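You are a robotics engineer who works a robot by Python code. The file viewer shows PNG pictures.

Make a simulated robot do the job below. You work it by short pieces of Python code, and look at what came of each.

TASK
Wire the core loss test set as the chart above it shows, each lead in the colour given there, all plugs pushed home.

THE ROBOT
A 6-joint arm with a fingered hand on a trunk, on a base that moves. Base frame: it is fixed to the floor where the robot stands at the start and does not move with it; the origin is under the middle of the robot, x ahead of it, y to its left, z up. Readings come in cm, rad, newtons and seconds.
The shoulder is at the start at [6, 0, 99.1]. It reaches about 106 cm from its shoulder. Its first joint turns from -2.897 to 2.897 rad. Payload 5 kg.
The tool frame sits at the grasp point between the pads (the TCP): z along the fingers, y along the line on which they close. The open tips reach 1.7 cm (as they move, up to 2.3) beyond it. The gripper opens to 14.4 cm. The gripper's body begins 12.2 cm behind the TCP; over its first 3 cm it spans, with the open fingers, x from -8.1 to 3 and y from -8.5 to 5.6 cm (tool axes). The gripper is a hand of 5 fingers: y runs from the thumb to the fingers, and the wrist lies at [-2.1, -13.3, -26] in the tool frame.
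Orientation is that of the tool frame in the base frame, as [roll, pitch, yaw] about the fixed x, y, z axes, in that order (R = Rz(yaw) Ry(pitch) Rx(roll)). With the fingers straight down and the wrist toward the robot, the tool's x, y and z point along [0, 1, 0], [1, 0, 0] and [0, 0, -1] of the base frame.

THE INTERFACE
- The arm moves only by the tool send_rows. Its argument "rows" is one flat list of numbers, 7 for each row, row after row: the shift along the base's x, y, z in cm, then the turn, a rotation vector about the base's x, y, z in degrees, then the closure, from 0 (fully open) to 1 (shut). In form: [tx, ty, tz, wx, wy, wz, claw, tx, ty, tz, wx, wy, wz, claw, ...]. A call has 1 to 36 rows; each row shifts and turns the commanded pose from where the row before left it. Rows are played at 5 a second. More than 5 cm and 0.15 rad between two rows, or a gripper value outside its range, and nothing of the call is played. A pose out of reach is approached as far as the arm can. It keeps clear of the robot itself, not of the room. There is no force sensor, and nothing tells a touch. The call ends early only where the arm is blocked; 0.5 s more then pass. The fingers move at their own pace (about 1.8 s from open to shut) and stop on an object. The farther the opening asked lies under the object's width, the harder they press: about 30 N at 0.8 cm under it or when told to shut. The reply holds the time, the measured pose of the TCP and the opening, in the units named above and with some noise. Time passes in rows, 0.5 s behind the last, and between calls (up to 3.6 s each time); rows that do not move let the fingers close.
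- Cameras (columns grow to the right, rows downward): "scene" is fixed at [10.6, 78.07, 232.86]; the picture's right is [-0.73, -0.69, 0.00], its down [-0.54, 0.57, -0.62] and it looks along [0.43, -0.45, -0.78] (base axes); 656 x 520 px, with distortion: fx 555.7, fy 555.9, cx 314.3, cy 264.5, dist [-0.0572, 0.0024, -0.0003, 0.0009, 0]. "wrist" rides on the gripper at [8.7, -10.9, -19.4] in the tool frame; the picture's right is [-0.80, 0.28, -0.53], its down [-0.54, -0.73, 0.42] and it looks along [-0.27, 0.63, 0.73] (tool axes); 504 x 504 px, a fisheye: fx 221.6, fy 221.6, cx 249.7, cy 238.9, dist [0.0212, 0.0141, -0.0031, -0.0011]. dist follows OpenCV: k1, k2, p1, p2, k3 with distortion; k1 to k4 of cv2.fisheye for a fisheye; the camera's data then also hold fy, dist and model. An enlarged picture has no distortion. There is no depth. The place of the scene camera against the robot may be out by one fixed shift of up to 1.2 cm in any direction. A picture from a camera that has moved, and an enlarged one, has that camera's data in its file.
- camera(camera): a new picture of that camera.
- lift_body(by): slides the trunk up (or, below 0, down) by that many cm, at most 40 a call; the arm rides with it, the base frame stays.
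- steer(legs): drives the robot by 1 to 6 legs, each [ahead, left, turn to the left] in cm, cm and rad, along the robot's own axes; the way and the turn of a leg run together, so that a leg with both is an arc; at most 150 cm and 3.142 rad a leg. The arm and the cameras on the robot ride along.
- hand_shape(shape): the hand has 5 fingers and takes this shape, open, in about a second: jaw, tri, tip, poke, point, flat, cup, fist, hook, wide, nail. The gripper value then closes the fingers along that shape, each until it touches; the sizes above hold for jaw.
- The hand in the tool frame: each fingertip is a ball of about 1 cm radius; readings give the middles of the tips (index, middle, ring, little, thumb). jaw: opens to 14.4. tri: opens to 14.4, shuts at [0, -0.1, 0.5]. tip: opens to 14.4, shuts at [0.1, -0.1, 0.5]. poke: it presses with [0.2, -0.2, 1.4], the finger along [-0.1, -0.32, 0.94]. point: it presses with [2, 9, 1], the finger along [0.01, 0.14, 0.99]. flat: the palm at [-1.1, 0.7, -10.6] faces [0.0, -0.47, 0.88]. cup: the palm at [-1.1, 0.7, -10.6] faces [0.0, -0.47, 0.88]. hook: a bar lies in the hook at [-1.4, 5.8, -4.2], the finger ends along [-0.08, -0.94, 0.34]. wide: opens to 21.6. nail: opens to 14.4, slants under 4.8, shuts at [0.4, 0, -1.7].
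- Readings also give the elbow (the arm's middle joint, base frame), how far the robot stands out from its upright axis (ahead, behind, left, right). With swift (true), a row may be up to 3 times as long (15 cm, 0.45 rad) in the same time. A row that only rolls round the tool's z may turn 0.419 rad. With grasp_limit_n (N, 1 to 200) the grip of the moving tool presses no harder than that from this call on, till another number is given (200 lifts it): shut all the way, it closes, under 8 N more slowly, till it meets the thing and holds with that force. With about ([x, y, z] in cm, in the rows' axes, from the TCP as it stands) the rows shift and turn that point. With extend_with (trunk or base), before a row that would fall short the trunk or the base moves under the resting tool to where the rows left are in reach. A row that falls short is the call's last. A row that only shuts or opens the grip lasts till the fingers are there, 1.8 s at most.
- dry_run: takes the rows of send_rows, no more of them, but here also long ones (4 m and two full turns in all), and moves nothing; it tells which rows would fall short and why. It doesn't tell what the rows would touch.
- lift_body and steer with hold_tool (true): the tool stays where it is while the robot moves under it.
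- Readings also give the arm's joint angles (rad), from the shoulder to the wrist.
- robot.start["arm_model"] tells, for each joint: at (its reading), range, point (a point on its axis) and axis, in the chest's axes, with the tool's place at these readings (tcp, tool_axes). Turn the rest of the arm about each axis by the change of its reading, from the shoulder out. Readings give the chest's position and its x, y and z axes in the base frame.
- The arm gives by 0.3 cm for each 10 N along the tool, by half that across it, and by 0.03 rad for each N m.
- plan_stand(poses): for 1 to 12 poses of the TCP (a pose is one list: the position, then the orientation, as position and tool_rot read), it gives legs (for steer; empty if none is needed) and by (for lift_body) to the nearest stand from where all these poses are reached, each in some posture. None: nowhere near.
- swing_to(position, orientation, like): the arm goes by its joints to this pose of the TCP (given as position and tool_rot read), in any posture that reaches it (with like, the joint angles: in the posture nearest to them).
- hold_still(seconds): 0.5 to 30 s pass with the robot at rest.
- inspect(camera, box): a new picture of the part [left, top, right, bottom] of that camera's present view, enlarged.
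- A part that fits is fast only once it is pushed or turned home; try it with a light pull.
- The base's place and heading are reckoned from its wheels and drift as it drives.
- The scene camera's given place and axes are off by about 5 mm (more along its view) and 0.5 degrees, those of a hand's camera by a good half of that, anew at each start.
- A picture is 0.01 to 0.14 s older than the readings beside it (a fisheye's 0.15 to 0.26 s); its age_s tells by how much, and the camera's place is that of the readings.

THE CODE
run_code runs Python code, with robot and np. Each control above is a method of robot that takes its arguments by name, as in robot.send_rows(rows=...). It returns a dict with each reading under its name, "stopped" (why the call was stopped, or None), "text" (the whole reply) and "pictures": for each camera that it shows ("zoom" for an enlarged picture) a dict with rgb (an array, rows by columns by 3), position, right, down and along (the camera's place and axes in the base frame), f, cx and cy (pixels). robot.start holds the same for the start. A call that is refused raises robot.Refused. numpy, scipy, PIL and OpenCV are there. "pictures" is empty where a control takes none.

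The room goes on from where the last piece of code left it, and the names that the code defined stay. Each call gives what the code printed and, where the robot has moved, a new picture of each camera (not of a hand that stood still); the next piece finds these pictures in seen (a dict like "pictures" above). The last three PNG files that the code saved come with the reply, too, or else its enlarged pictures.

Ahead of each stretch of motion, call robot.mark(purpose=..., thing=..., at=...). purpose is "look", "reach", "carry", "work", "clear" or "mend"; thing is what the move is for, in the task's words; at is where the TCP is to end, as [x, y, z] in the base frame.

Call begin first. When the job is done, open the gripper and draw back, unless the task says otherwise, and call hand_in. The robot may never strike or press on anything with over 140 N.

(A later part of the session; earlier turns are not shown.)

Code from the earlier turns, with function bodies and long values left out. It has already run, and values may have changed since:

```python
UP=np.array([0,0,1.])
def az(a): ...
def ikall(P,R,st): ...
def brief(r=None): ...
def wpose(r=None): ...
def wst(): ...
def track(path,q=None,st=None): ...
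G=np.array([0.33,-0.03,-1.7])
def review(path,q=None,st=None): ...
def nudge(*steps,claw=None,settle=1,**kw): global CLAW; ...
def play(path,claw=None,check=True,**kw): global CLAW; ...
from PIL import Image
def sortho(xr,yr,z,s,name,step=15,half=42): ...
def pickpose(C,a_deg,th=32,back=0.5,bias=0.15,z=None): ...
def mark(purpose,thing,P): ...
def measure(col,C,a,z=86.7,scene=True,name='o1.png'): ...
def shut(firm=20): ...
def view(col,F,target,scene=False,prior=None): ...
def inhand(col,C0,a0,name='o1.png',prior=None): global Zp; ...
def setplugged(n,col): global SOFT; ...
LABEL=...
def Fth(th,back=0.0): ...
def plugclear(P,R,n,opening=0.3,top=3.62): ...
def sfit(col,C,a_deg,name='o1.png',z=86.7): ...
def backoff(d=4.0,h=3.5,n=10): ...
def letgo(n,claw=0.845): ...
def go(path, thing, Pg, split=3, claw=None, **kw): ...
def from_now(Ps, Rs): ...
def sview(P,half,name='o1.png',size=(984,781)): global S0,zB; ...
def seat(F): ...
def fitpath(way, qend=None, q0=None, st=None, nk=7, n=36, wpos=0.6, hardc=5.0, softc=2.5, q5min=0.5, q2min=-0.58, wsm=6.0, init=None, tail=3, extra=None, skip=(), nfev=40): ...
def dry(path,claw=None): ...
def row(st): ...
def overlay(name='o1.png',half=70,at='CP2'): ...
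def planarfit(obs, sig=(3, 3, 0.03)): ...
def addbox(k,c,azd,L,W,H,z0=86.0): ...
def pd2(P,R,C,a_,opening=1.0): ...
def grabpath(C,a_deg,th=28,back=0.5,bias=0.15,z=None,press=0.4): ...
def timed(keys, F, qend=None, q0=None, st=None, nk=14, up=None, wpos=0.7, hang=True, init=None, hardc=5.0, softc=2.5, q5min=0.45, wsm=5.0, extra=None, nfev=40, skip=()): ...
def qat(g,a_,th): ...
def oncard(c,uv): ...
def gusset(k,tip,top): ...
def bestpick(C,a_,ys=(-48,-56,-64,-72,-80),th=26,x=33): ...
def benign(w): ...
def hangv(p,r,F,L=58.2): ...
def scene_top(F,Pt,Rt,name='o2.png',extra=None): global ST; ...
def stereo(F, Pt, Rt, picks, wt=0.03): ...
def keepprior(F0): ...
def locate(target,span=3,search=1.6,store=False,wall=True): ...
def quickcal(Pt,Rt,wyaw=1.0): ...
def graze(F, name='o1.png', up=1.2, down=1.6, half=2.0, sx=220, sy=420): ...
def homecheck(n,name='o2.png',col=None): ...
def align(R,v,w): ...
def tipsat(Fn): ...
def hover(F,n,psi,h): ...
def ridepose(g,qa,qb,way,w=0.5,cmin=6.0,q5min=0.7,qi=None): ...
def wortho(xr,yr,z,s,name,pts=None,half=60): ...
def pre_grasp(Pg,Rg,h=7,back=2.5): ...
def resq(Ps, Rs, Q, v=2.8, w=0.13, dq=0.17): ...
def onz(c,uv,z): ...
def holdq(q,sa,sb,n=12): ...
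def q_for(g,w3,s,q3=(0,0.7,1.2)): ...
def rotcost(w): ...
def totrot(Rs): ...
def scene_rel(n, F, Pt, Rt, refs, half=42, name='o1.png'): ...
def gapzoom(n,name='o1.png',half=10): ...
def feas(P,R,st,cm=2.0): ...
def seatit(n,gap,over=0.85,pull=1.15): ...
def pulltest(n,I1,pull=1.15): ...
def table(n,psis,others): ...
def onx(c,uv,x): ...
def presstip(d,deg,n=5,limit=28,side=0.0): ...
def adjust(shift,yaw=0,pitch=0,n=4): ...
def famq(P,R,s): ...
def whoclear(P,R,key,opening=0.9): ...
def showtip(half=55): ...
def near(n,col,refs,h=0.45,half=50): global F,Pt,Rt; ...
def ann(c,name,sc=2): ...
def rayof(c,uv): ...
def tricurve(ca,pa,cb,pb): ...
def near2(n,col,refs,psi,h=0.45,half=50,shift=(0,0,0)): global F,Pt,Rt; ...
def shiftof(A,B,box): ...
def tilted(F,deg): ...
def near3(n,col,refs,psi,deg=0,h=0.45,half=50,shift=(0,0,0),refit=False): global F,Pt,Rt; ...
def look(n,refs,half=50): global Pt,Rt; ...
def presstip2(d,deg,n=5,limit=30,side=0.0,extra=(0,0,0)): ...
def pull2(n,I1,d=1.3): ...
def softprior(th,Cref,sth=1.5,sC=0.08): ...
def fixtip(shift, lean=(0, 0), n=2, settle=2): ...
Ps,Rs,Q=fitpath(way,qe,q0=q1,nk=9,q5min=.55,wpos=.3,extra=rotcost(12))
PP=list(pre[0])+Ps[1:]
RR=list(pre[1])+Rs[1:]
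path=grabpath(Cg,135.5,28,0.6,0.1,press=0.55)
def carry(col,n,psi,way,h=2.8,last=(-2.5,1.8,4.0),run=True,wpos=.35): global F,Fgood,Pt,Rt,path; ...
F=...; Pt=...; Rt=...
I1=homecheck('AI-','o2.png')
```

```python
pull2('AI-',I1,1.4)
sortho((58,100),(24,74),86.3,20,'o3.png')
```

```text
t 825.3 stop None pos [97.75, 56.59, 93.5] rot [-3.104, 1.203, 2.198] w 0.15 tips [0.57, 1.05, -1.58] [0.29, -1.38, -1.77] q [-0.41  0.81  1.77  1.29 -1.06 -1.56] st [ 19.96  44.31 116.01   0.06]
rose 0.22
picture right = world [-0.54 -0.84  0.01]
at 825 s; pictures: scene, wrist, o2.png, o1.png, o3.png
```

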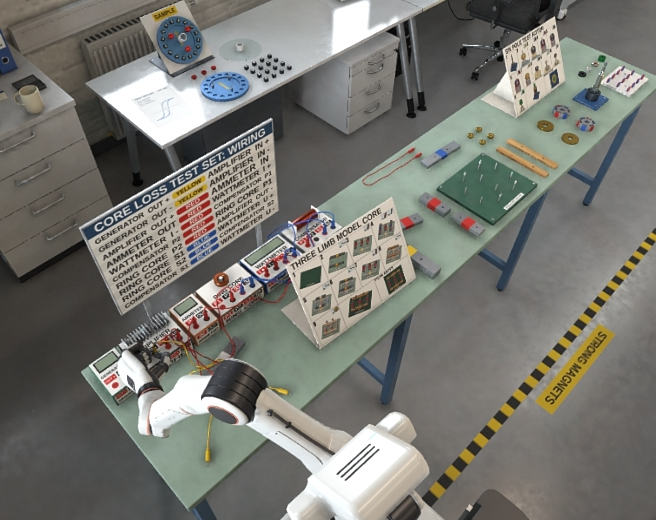

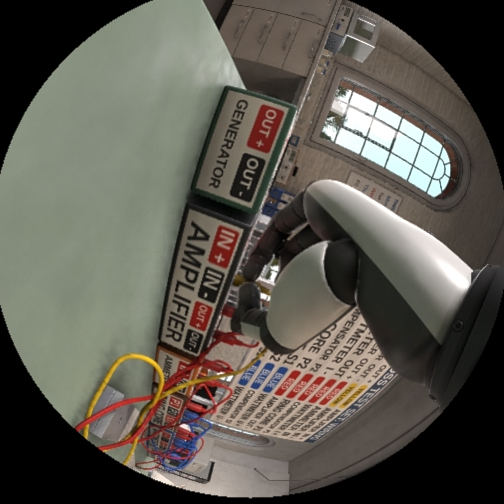

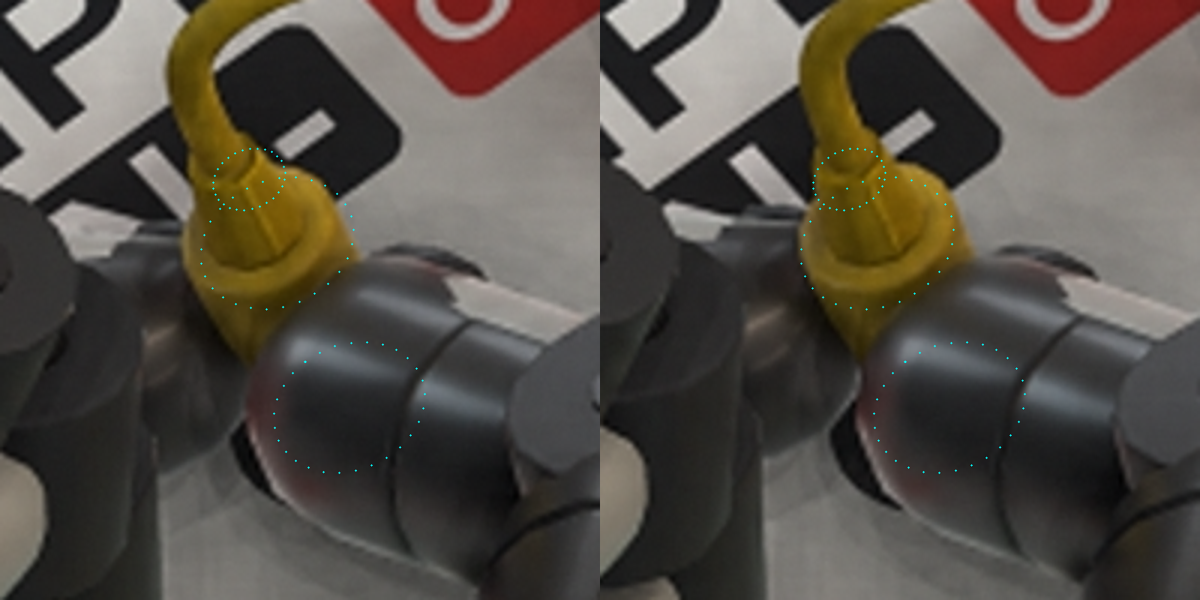

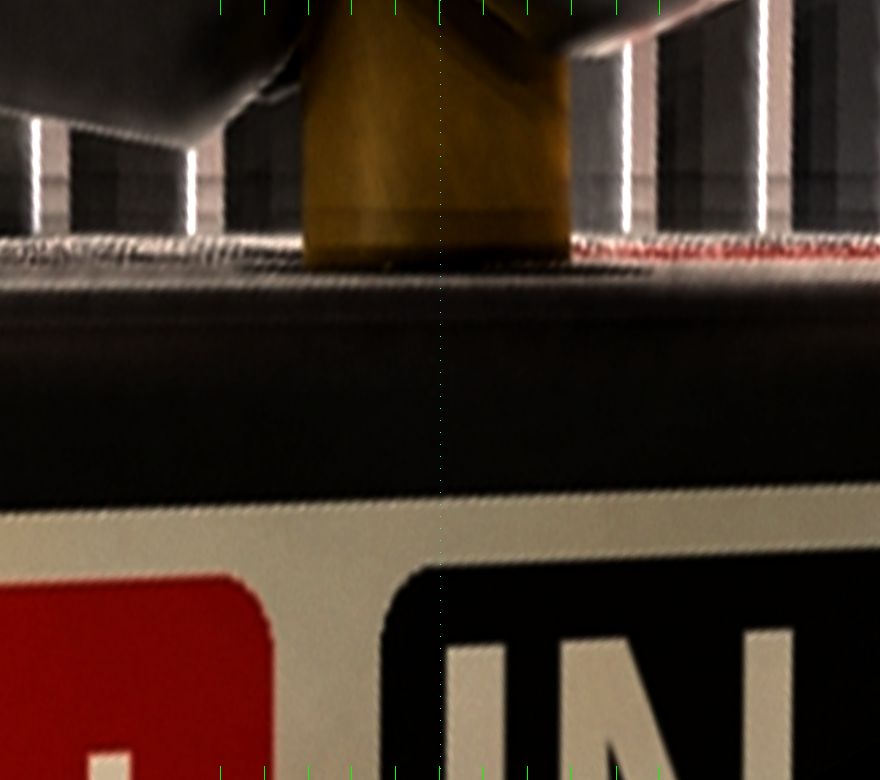

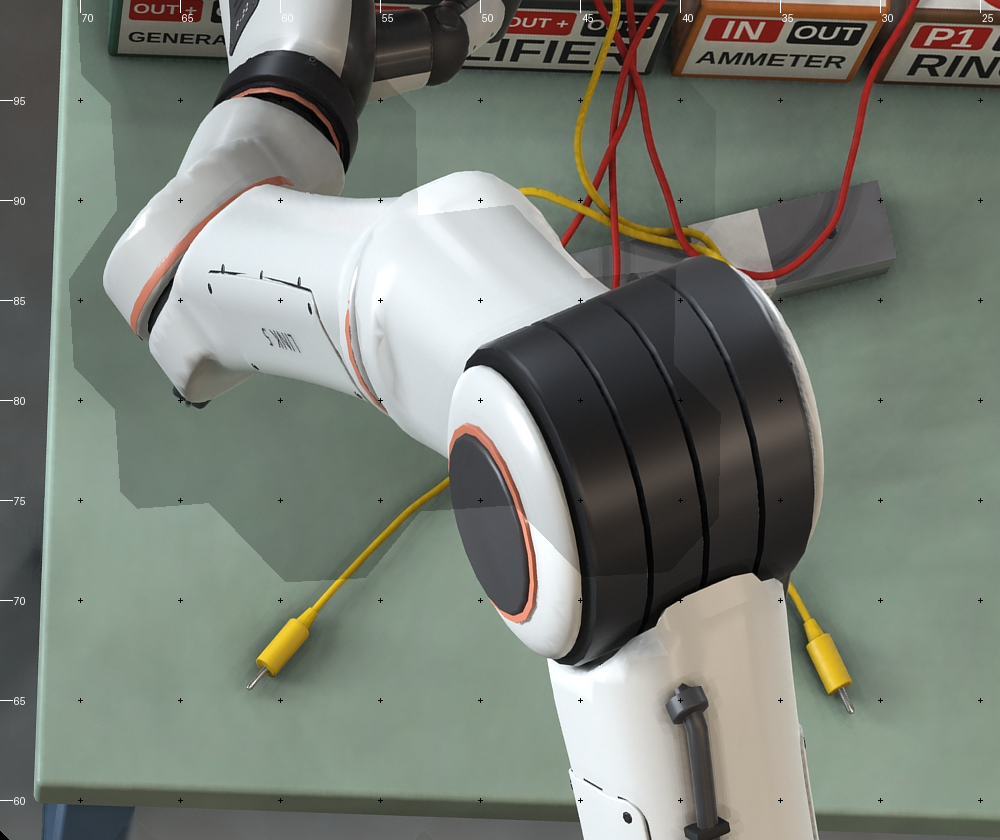

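```python
setplugged('AI-','y')
Fd=sfit('y',(66.9,32.6),200,'o1.png',z=86.6)
Cc=np.array([69.3,36.3,86.6]);ac=174
```

```text
y [66.79 32.72 86.6 ] az -154.5 [68] [0.82]
at 825 s; pictures: o1.png
```

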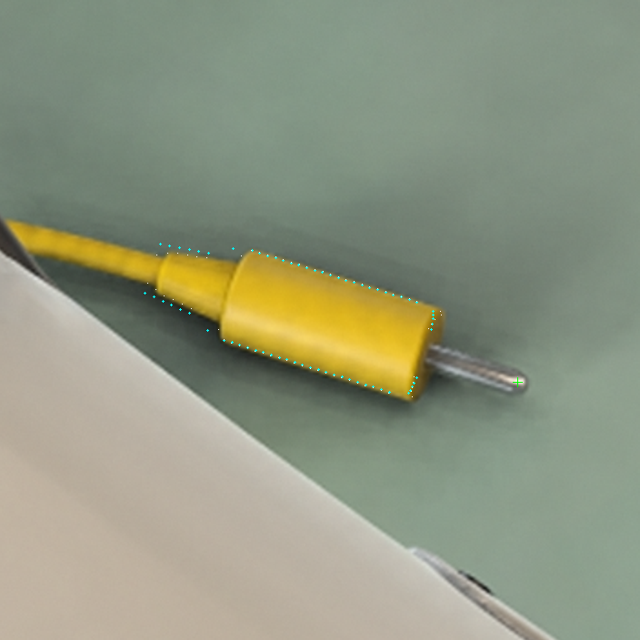

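```python
brief()
st=wst();Cg=np.array([66.72,32.69,86.5]);ag=205
for a in (185,195,205,215):
    for op in (2.3,1.8):
        Pg,Rg=pickpose(Cg,a,29,0.6,0.1 if op>2 else 0.25);print(a,op,pd2(Pg,Rg,Cc,ac,op/2),famq(Pg,Rg,st),{k:whoclear(Pg,Rg,k,1.1)[0] for k in ('card','cardfoot','bar')})
```

```text
t 825.3 stop None pos [97.75, 56.59, 93.5] rot [-3.104, 1.203, 2.198] w 0.15 tips [0.57, 1.05, -1.58] [0.29, -1.38, -1.77] q [-0.41  0.81  1.77  1.29 -1.06 -1.56] st [ 19.96  44.31 116.01   0.06]
185 2.3 body 0.08(15) cone 0.85 pin 0.26 [([-2.24, -1.76, 1.62], 0.63, -0.4)] {'card': (25, 5.17), 'cardfoot': (8, 9.91), 'bar': (20, 5.47)}
185 1.8 body 0.10(1) cone 0.82 pin 0.43 [([-2.24, -1.76, 1.62], 0.63, -0.6)] {'card': (25, 5.02), 'cardfoot': (8, 9.76), 'bar': (20, 5.49)}
195 2.3 body 0.48(15) cone 1.08 pin 0.27 [([-2.29, -1.81, 1.58], 0.57, 2.8)] {'card': (25, 7.7), 'cardfoot': (8, 10.38), 'bar': (20, 5.75)}
195 1.8 body 0.41(1) cone 1.00 pin 0.43 [([-2.29, -1.82, 1.58], 0.57, 2.7)] {'card': (25, 7.56), 'cardfoot': (8, 10.24), 'bar': (20, 5.74)}
205 2.3 body 0.97(15) cone 1.16 pin 0.38 [([-2.36, -1.85, 1.52], 0.5, 6.2)] {'card': (26, 8.38), 'cardfoot': (8, 11.04), 'bar': (21, 6.27)}
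205 1.8 body 0.87(1) cone 1.21 pin 0.47 [([-2.36, -1.85, 1.52], 0.5, 6.1)] {'card': (26, 8.24), 'cardfoot': (8, 10.91), 'bar': (21, 6.25)}
215 2.3 body 0.91(20) cone 0.98 pin 0.70 [([-2.44, -1.86, 1.44], 0.43, 8.8)] {'card': (26, 8.84), 'cardfoot': (8, 11.83), 'bar': (21, 6.51)}
215 1.8 body 0.95(20) cone 0.98 pin 0.71 [([-2.44, -1.86, 1.44], 0.43, 8.7)] {'card': (26, 8.7), 'cardfoot': (8, 11.72), 'bar': (21, 6.48)}
at 825 s; pictures: none, as the robot has not moved
```

```python
def reachplan(Pg,Rg,way,back=(2.0,6.0),nk=9,h=7,wpos=.3):
    global PP,RR,Q,path
    st=wst();Pp=pre_grasp(Pg,Rg,h,1.5);qe=[q for q in ikall(Pp,Rg,st) if q[4]<0 and q[2]>0.4][0]
    pre=backoff(*back);Q1,ok=track(list(zip(*pre)),None,st);q1=Q1[-1];g1=pre[0][-1]+pre[1][-1]@G
    Ps,Rs,Q=fitpath([g1+way[0]]+list(way[1:]),qe,q0=q1,nk=nk,q5min=.55,wpos=wpos,extra=rotcost(12))
    PP=list(pre[0])+Ps[1:];RR=list(pre[1])+Rs[1:]
    path=resq(*from_now(PP,RR),Q,v=3.0,dq=.19);print(len(path));ok=review(path) and dry(path,0.845)
    print(np.round([p+r@G for p,r in path[::3]],1));return ok
Pg,Rg=pickpose(Cg,207,29,0.6,0.1)
ok=reachplan(Pg,Rg,[[-5,0,3.5],[83,49,105],[73,39,101]])
```

```text
cost 38.5 pos err 0.5
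33
ok True 33 / 33 qend [ 0.25  0.8   1.47 -2.27 -2.02  1.63] min|q5| 0.58 maxstep [0.05 0.08 0.08 0.17 0.11 0.17] lim 0.24 {'card': 7.1, 'boxes': 1.2, 'bench': 5.1, 'sink': 3.0, 'pAO+': 2.7, 'pAO-': 6.0, 'endframe': 7.1, 'top': 7.1, 'pAI-': 0.0}
[[ 98.7  52.8  94.3]
 [ 97.4  54.3 100.1]
 [ 94.7  54.3 102.1]
 [ 91.5  53.8 103.7]
 [ 88.4  52.6 104.5]
 [ 85.4  50.6 104.8]
 [ 81.9  48.  104.6]
 [ 77.6  44.1 103.6]
 [ 73.8  39.9 101.7]
 [ 71.2  36.8  98.8]
 [ 69.1  34.1  95.3]]
at 825 s; pictures: scene, wrist
```

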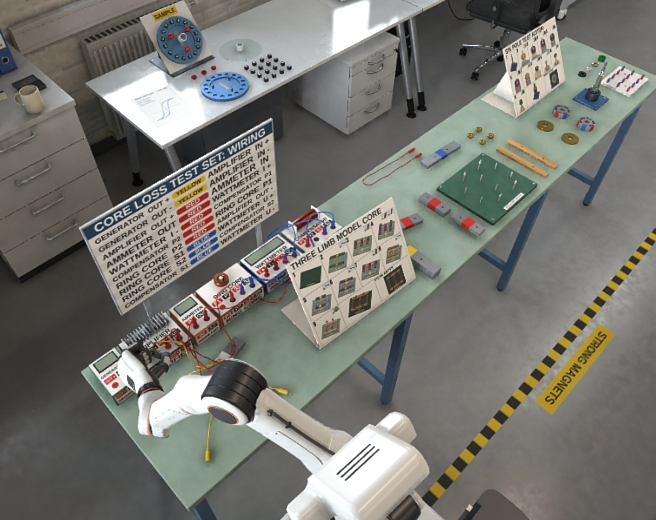

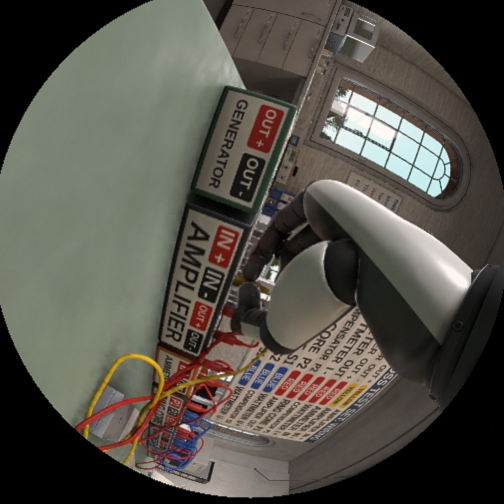

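```python
if ok:
    letgo('AI-')
    path=resq(*from_now(PP,RR),Q,v=3.0,dq=.19)
    go(path,'plug of the second yellow lead',Pg,claw=0.845)
    Fm=measure('y',Cg,az(ag),86.5,scene=False,name='o1.png')
    homecheck('AI-','o2.png');sortho((58,104),(24,74),86.3,18,'o3.png')
```

```text
t 826.8 stop None pos [97.65, 56.58, 93.88] rot [-3.103, 1.206, 2.199] w 2.36 tips [0.27, 2.13, -1.61] [0.27, -2.27, -1.78] q [-0.41  0.8   1.77  1.29 -1.06 -1.57] st [ 19.84  44.21 116.08   0.06]
t 834.1 stop None pos [67.61, 36.7, 93.02] rot [-3.139, -0.514, -2.608] w 2.32 tips [0.3, 2.23, -1.54] [0.27, -2.27, -1.78] q [ 0.25  0.8   1.46 -2.27 -2.03  1.64] st [ 19.95  44.15 116.23   0.06]
  err [ 0.19 -0.14  0.11] [-5.  6. -1.] rows 34
y C [66.63 32.67 86.5 ] a [-0.91 -0.42  0.  ] az -155.1 [39] [0.67]
at 834 s; pictures: scene, wrist, o1.png, o2.png, o3.png
```

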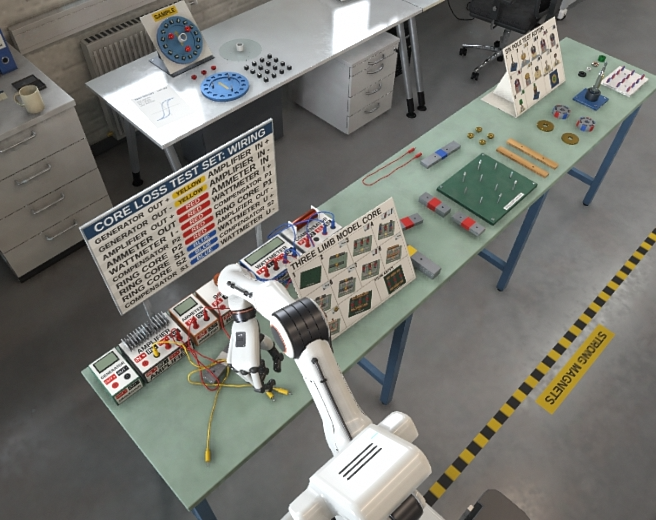

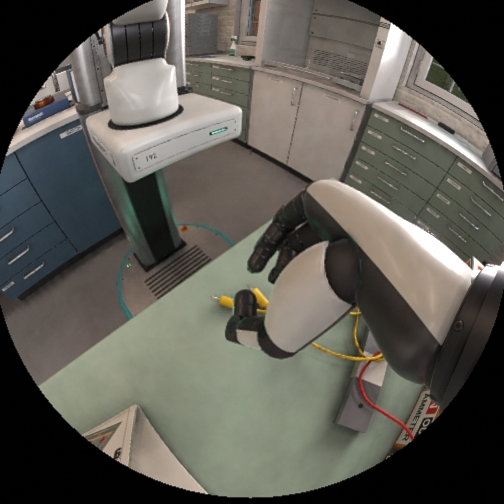

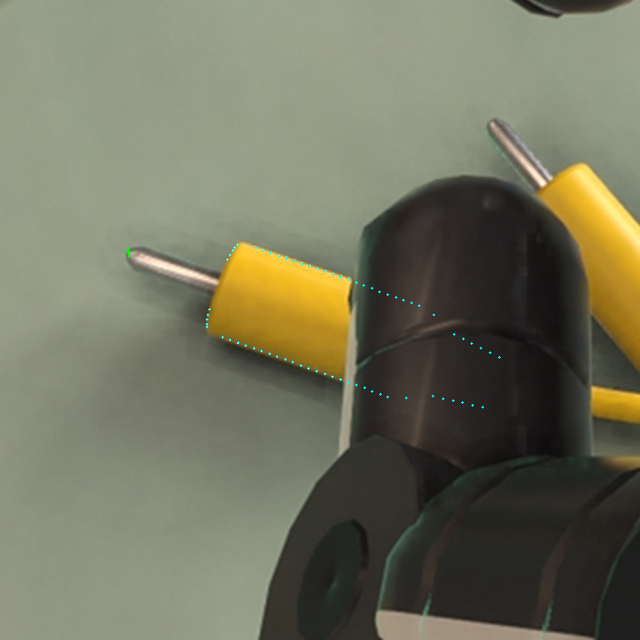

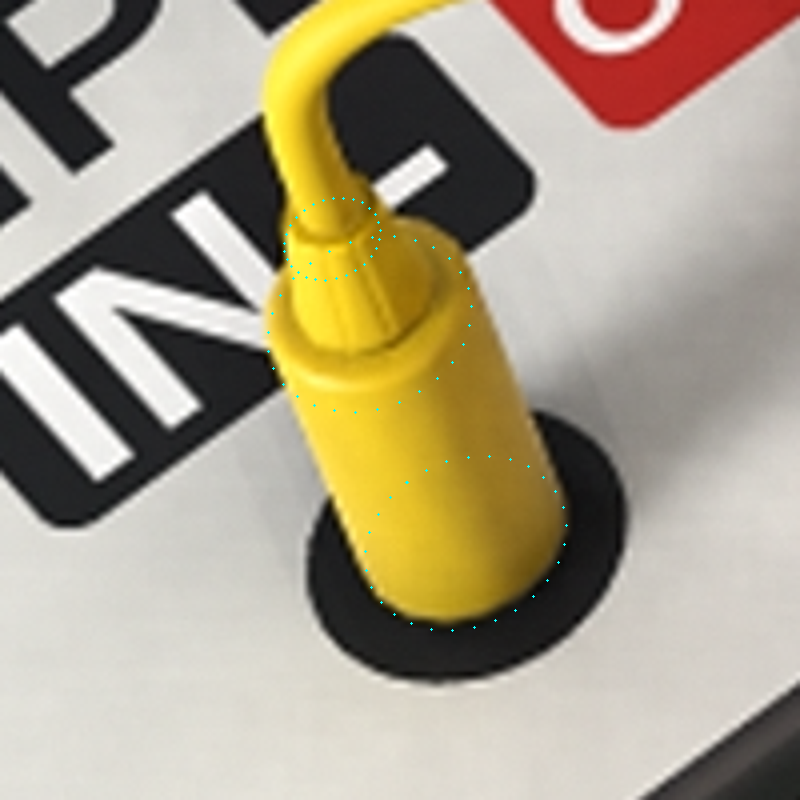

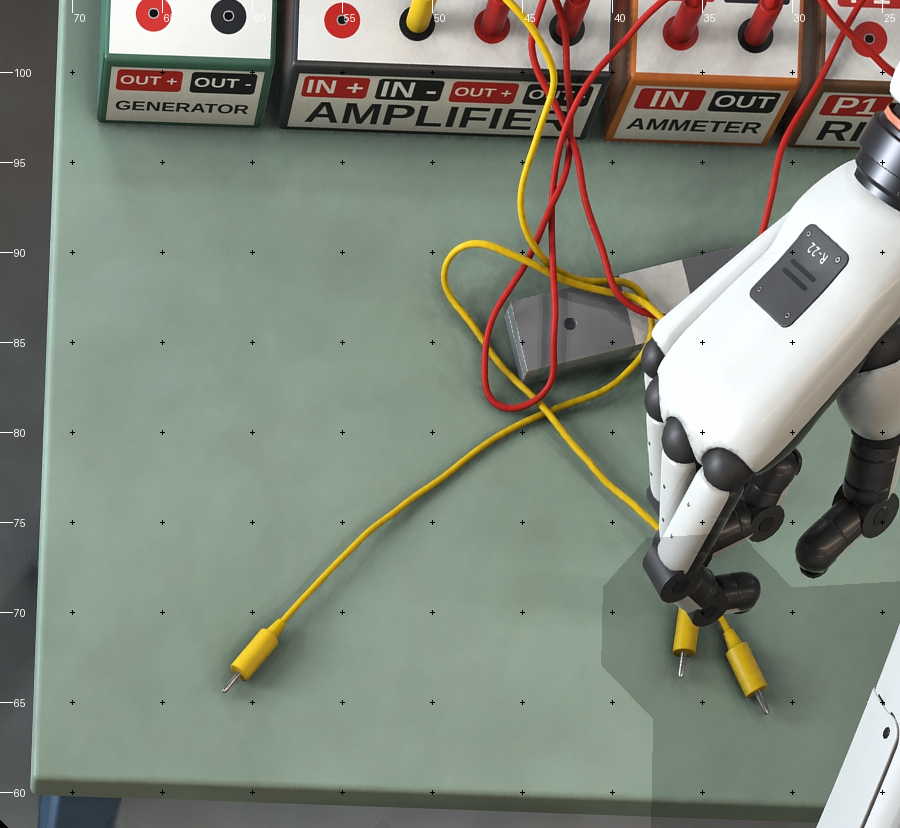

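```python
Cg=np.array([66.66,32.68,86.5])
path=grabpath(Cg,206,30,0.6,0.1,press=0.55);ok=review(path)
if ok:
    play(path,0.845);shut(15)
    mark('carry','yellow plug for '+LABEL['AI+'],hover(Fth(25,.1),'AI+',118,2.6)[0])
    nudge(*[[0,0,.8]]*4,claw=1.0)
    F=inhand('y',Fth(28,.15)['C'],Fth(28,.15)['a']);seat(F)
    Image.fromarray(np.hstack([np.array(homecheck(n,None)) for n in ('AI-','AO+')])).resize((1400,700)).save('o2.png')
```

```text
ok True 7 / 7 qend [ 0.27  0.92  1.48 -2.37 -1.85  1.52] min|q5| 1.85 maxstep [0.01 0.03 0.01 0.02 0.04 0.02] lim 0.49 {'card': 6.7, 'bench': -0.3, 'bar': 5.7, 'top': 1.8}
t 835.8 stop None pos [65.9, 36.13, 85.42] rot [3.14, -0.517, -2.62] w 2.35 tips [0.4, 2.12, -1.63] [0.39, -2.26, -1.8] q [ 0.27  0.91  1.49 -2.37 -1.85  1.51] st [ 19.91  44.15 116.25   0.06]
  err [-0.13  0.11  0.05] [ 4. -5.  3.] rows 7
t 836.5 stop None pos [65.99, 35.99, 85.42] rot [3.141, -0.514, -2.622] w 1.31 tips [0.37, 1.41, -1.6] [0.46, -1.78, -1.81] q [ 0.27  0.91  1.5  -2.37 -1.84  1.51] st [ 19.93  44.14 116.23   0.06]
t 837.8 stop None pos [66.01, 35.98, 85.42] rot [-3.14, -0.514, -2.623] w 0.49 tips [0.48, 1.1, -1.52] [0.45, -1.48, -1.75] q [ 0.27  0.91  1.5  -2.37 -1.84  1.51] st [ 19.94  44.14 116.23   0.06]
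t 839.1 stop None pos [65.96, 36.05, 88.4] rot [3.141, -0.514, -2.622] w 0.37 tips [0.48, 1.08, -1.51] [0.39, -1.53, -1.83] q [ 0.27  0.85  1.51 -2.34 -1.9   1.55] st [ 19.94  44.15 116.23   0.06]
C [ 0.49 -0.15 -0.87] a [ 0.87 -0.07  0.49] theta 29.4 tip [ 2.87 -0.33  0.47] rms 0.13 {'side': 24, 'rel': 12, 'pin': 16, 'tip': 1, 'front': 18, 'frontp': 11, 'rear': 1, 'rearin': 13} [ 3.31 -0.05  1.86 -0.04]
tips along/perp (index, thumb) [-0.4, 0.55, -0.46, 0.79]
at 839 s; pictures: scene, wrist, o1.png, o2.png
```

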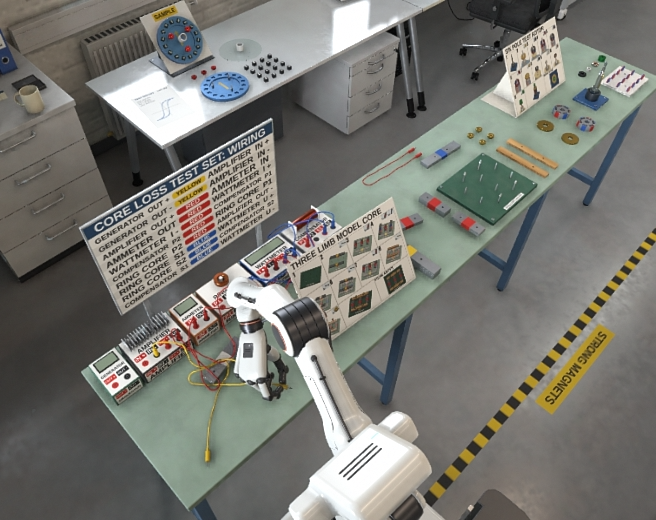

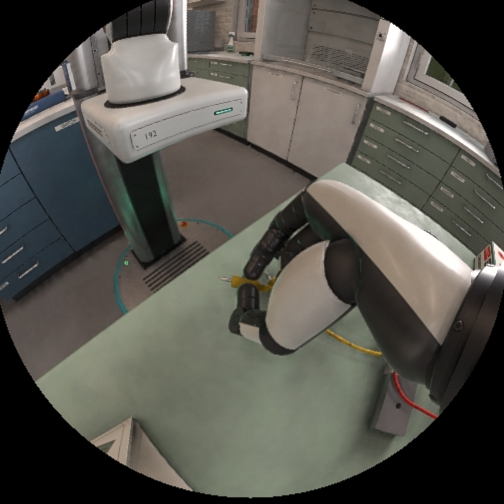

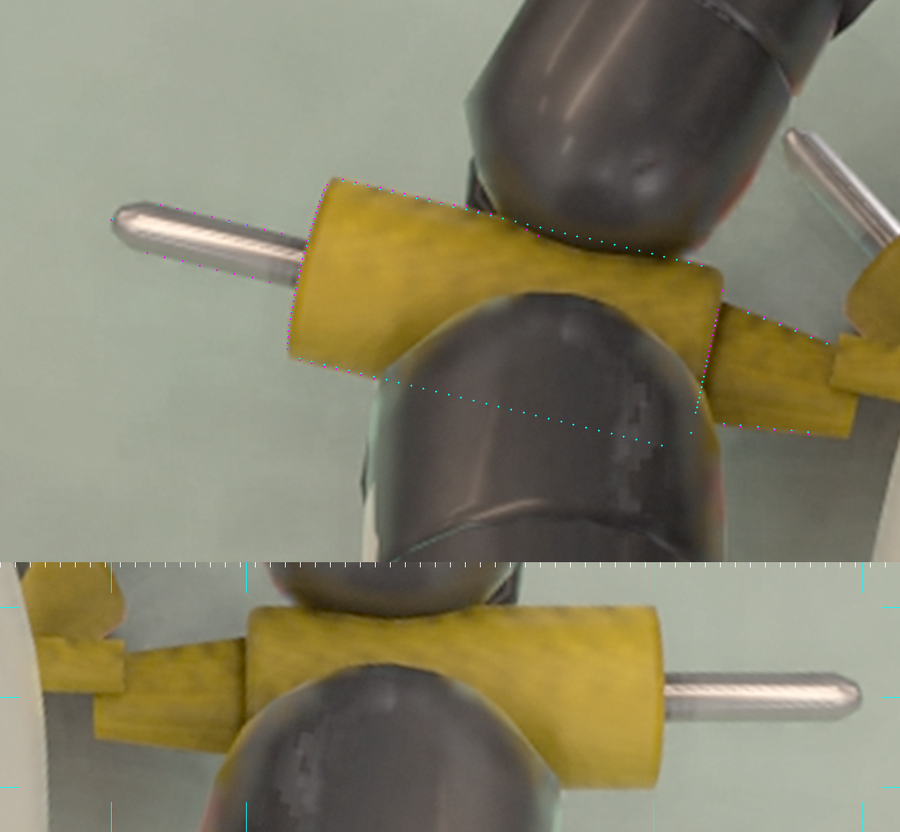

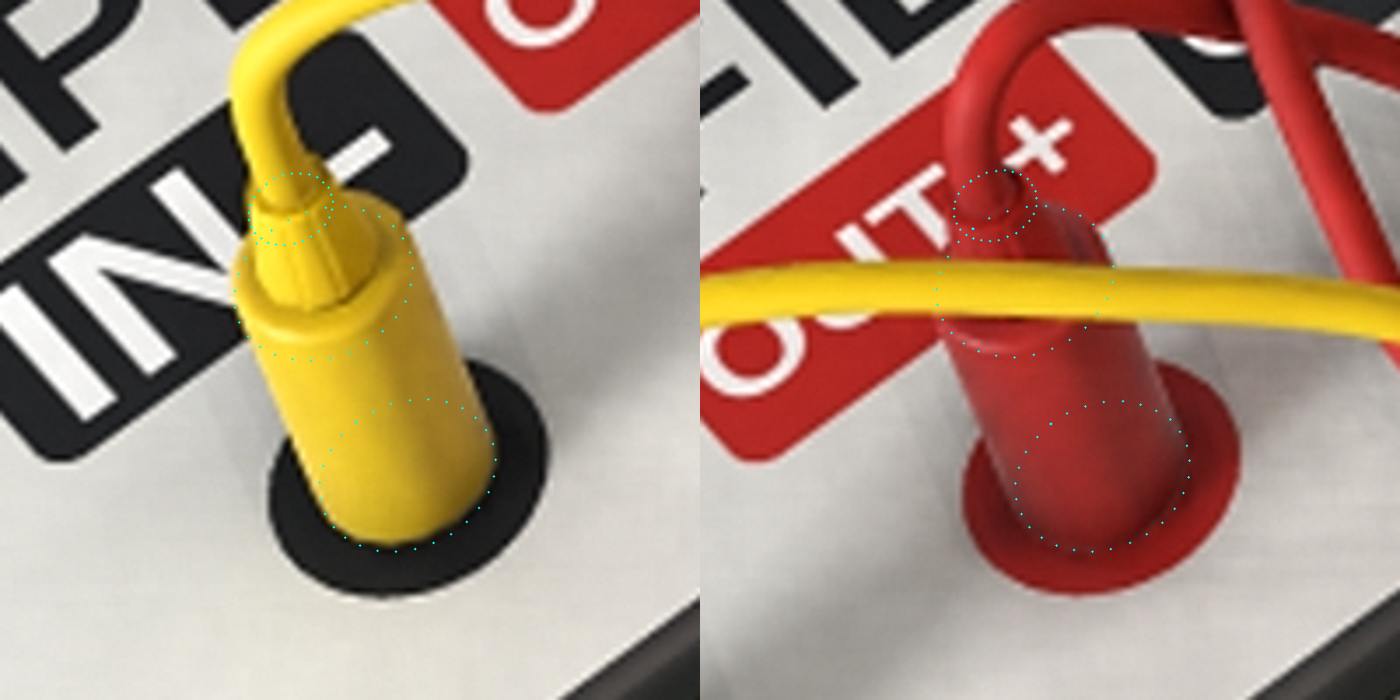

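```python
F=inhand('y',F['C'],F['a'],'o1.png')
sview(np.array([71,35,88]),35,'o2.png')
z=robot.inspect(camera='wrist',box=[215,225,335,345]);Image.fromarray(z['pictures']['zoom']['rgb']).resize((900,900),Image.BICUBIC).point(lambda v:int(255*(v/255)**0.7)).save('o3.png')
```

```text
C [ 0.49 -0.15 -0.87] a [ 0.87 -0.07  0.49] theta 29.4 tip [ 2.87 -0.33  0.47] rms 0.12 {'side': 24, 'rel': 12, 'pin': 16, 'tip': 1, 'front': 18, 'frontp': 11, 'rear': 1, 'rearin': 13} [ 3.4  -0.04  1.85 -0.04]
at 839 s; pictures: o1.png, o2.png, o3.png
```

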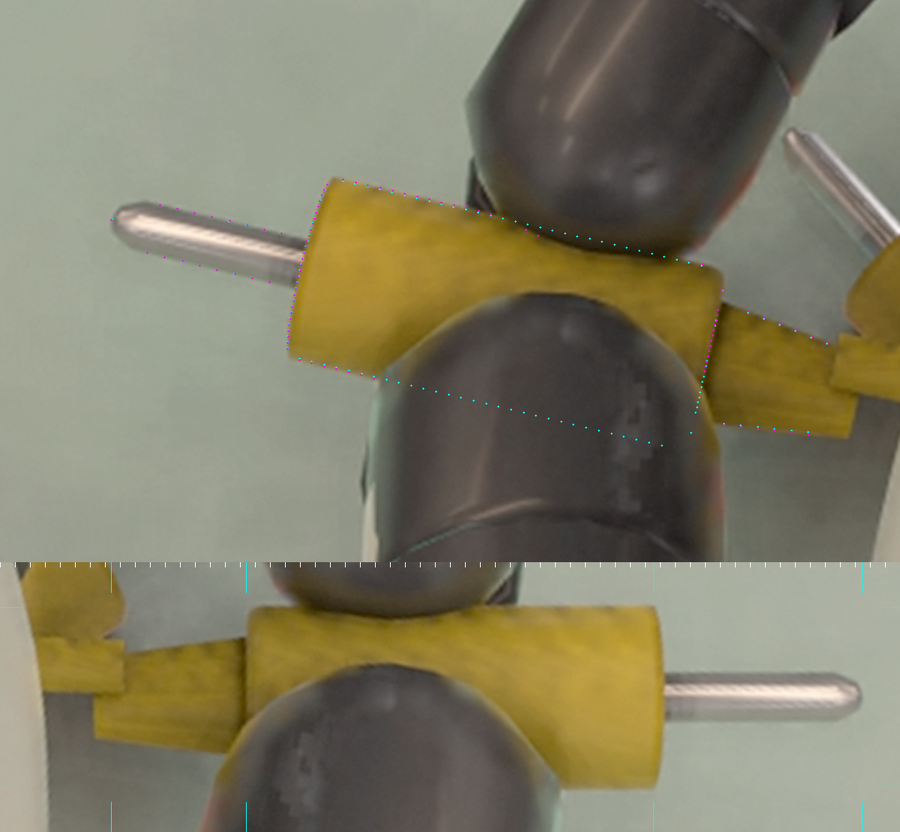

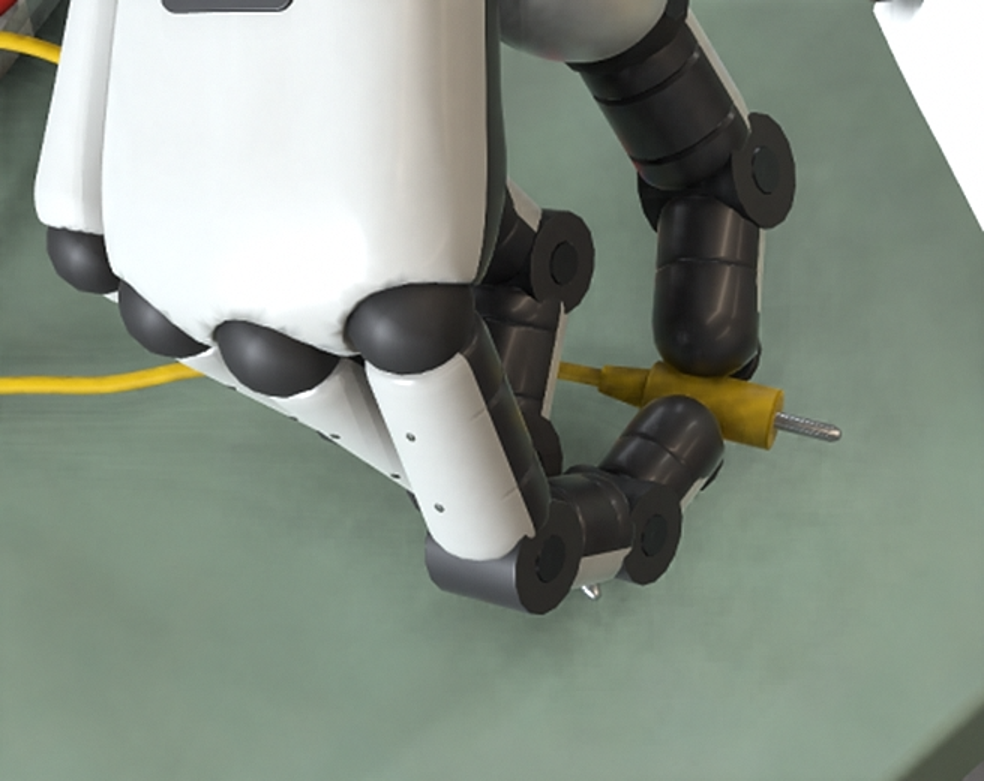

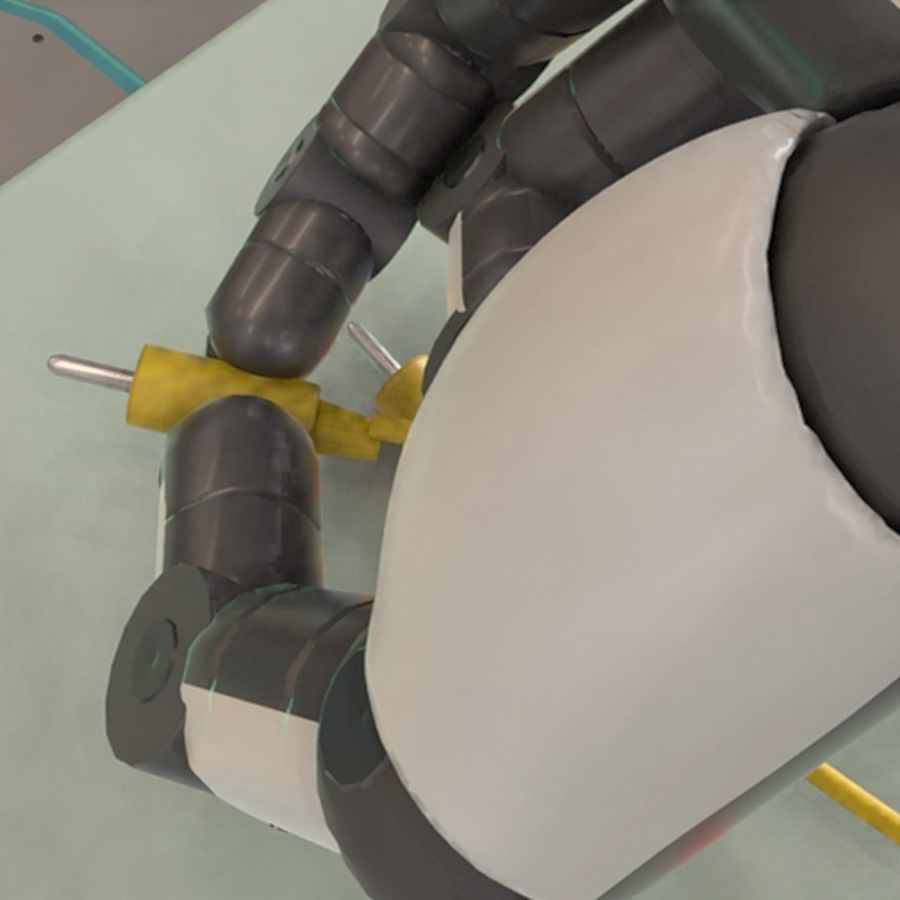

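```python
ok=carry('y','AI+',118,[[66.5,41,93.5],[72,53,97.5],[85,60,102]])
if ok:
    play(path+[path[-1]],1.0)
    F,Pt,Rt=view('y',F,'AI+',True)
    sortho((58,104),(24,74),86.3,18,'o3.png')
```

```text
cost 37.2 pos err 0.3
31
ok True 31 / 31 qend [-0.47  0.74  1.73  1.43 -1.   -1.6 ] min|q5| 0.55 maxstep [0.05 0.1  0.12 0.16 0.12 0.14] lim 0.16 {'card': 6.3, 'boxes': 4.8, 'bench': 3.0, 'sink': 5.2, 'pAO+': 5.9, 'top': 5.1, 'pAI-': 2.5}
[67.1 33.4 90.2] [-0.88 -0.48 -0.02] [-0.43 -0.2  -0.88]
[66.4 39.3 92.7] [-0.91 -0.31 -0.28] [-0.21 -0.07 -0.97]
[67.7 45.9 94.8] [-0.83 -0.12 -0.55] [ 0.07  0.   -1.  ]
[71.2 52.  96.7] [-0.67  0.04 -0.74] [ 0.32  0.02 -0.95]
[75.7 56.4 98.7] [-0.49  0.15 -0.86] [ 0.51 -0.03 -0.86]
[ 80.3  58.7 100.4] [-0.35  0.19 -0.92] [ 0.61 -0.11 -0.79]
[ 85.1  59.9 101.8] [-0.23  0.21 -0.95] [ 0.66 -0.21 -0.72]
[ 90.2  59.8 102.7] [-0.12  0.19 -0.97] [ 0.69 -0.33 -0.65]
[ 95.   58.8 102.3] [-0.02  0.14 -0.99] [ 0.66 -0.49 -0.58]
[98.3 57.4 99.8] [ 0.03  0.03 -1.  ] [ 0.54 -0.68 -0.49]
[99.  56.6 97.9] [ 0.02 -0.04 -1.  ] [ 0.45 -0.77 -0.45]
t 845.8 stop None pos [97.49, 60.91, 97.54] rot [2.995, 1.092, 1.997] w 0.26 tips [0.48, 1.08, -1.51] [0.39, -1.53, -1.83] q [-0.46  0.73  1.74  1.42 -0.99 -1.61] st [ 19.91  44.09 116.21   0.06]
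  err [-0.07  0.24 -0.01] [5. 1. 4.] rows 32
C [ 0.5  -0.11 -0.91] a [ 0.9  -0.04  0.44] theta 26.1 tip [ 2.96 -0.23  0.3 ] rms 0.23 {'side': 22, 'rel': 12, 'pin': 14, 'tip': 1, 'front': 18, 'frontp': 11, 'rear': 1, 'rearin': 10} [ 2.57  1.03  2.14 -0.15]
pnp ['AI+', 'G-', 'G+'] e 0.57 shift [ 0.05 -0.13  0.11]
tip-socket [-0.03  0.35  2.75] tilt 1.9
  along view -0.22 across 0.27 axis [ 0.01  0.03 -1.  ]
at 846 s; pictures: scene, wrist, o1.png, o2.png, o3.png
```

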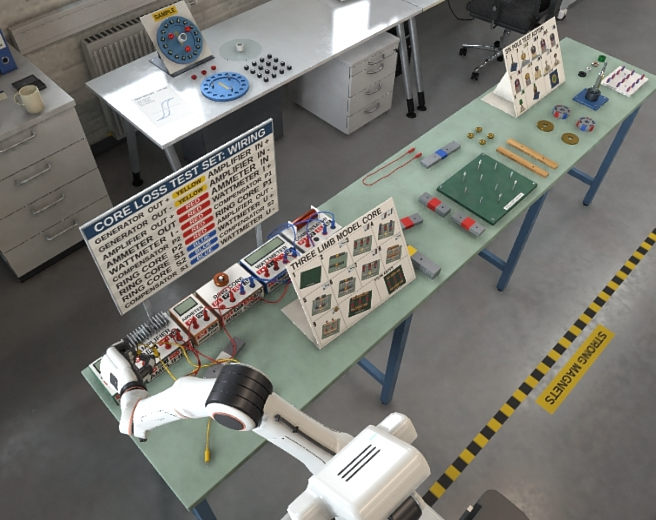

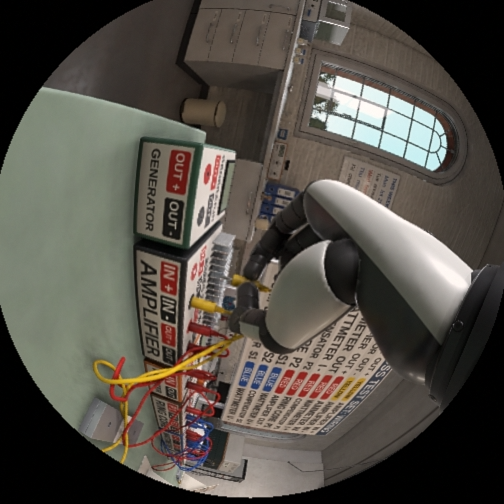

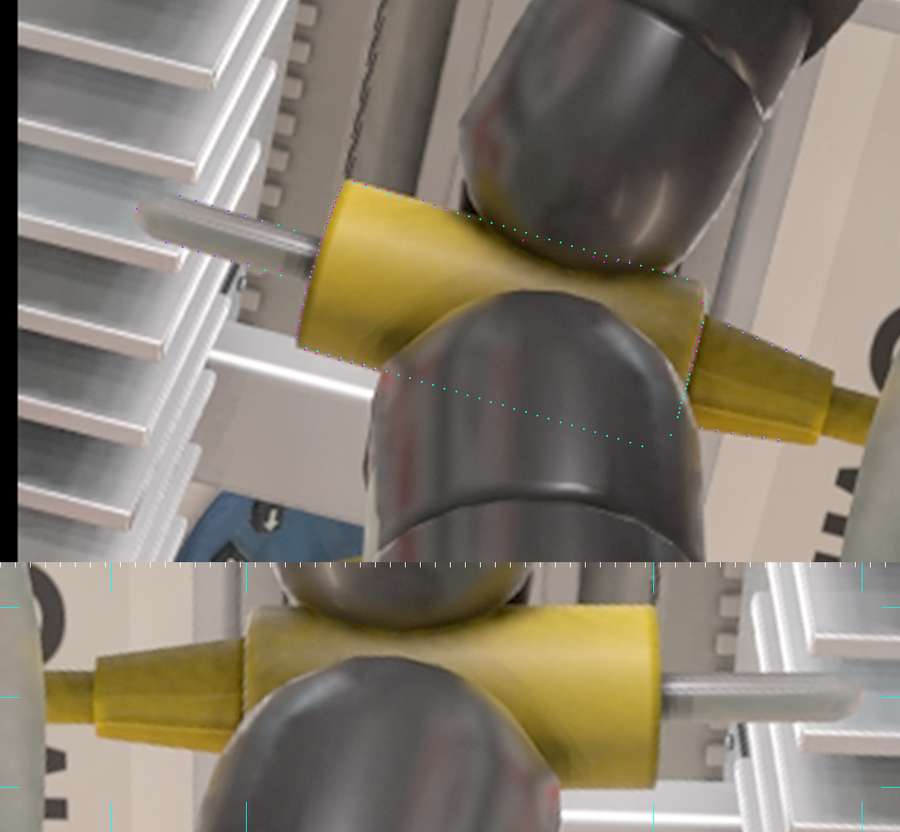

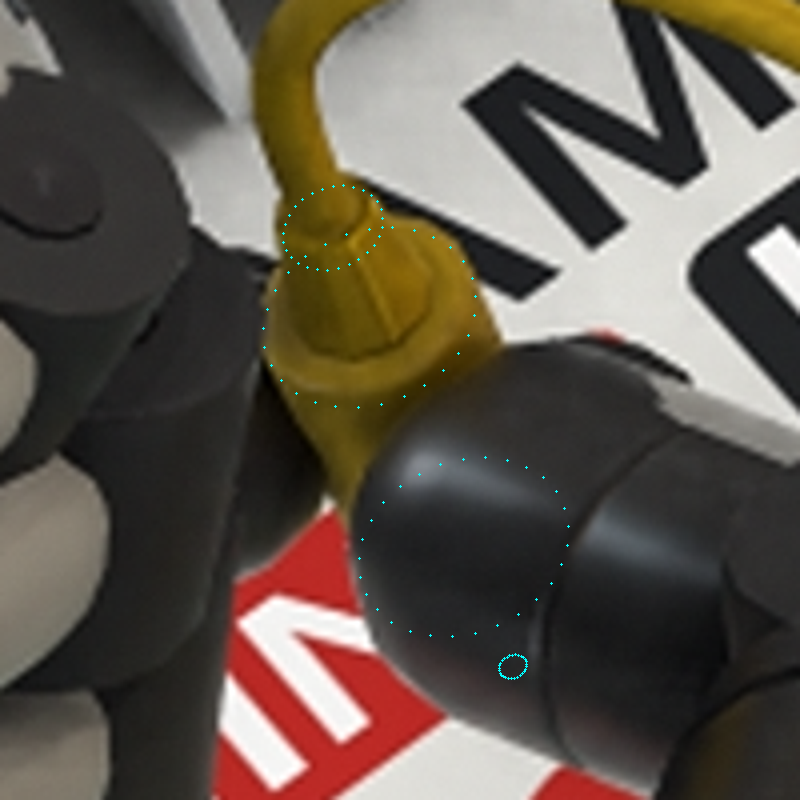

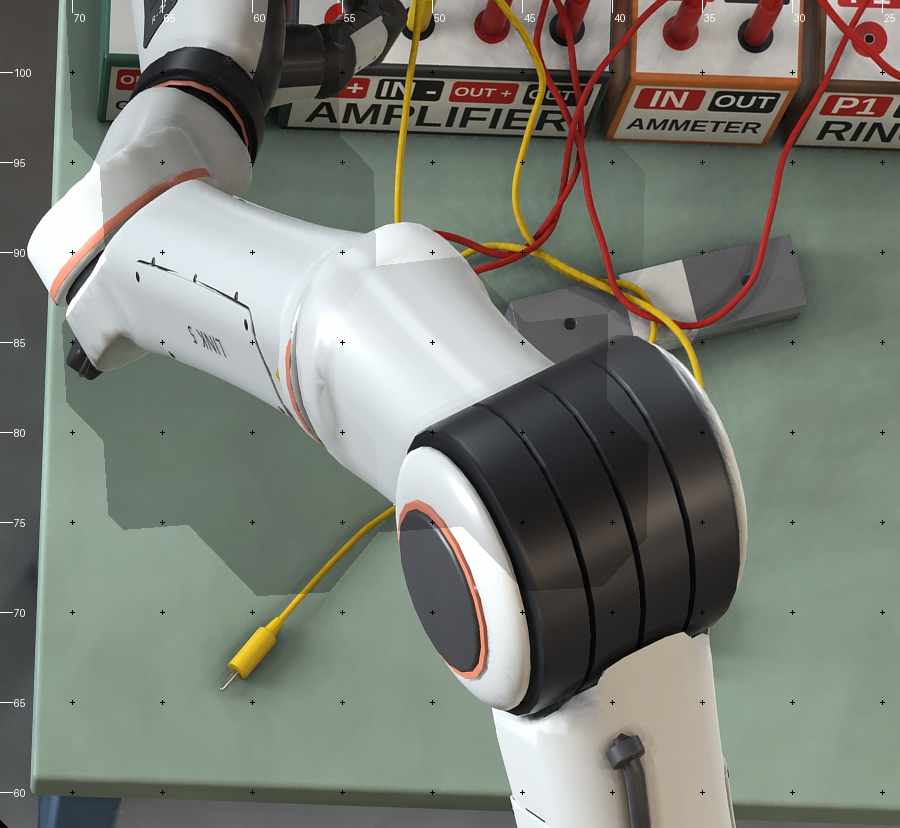

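```python
quickcal(Pt,Rt)
Fn=near3('AI+','y',['G-'],118,0.5,0.45,refit=True)
gapzoom('AI-','o3.png')
```

```text
stand 13 [-0.03 -5.39 -0.1   0.    0.   -0.07] [ 21.27  43.51 116.12  -0.01]
t 847.1 stop None pos [97.51, 60.49, 95.28] rot [3.051, 1.106, 2.039] w 0.26 tips [0.48, 1.08, -1.51] [0.39, -1.53, -1.83] q [-0.46  0.78  1.71  1.43 -1.01 -1.6 ] st [ 19.92  44.1  116.21   0.06]
  err [-0.08 -0.14  0.02] [-2.  2. -4.] rows 6
C [ 0.46 -0.13 -0.87] a [ 0.89 -0.06  0.44] theta 26.4 tip [ 2.91 -0.3   0.35] rms 0.16 {'side': 23, 'rel': 12, 'pin': 12, 'tip': 1, 'front': 18, 'frontp': 11, 'rear': 1, 'rearin': 11} [ 4.16  4.67  1.44 -0.09]
tip-socket [-0.12 -0.23  0.5 ] tilt 1.2
px/cm 149 right [-0.72 -0.69  0.  ]
picture right = world [-0.57 -0.82  0.02]
camera over panel 3.64
at 847 s; pictures: scene, wrist, o1.png, o2.png, o3.png
```

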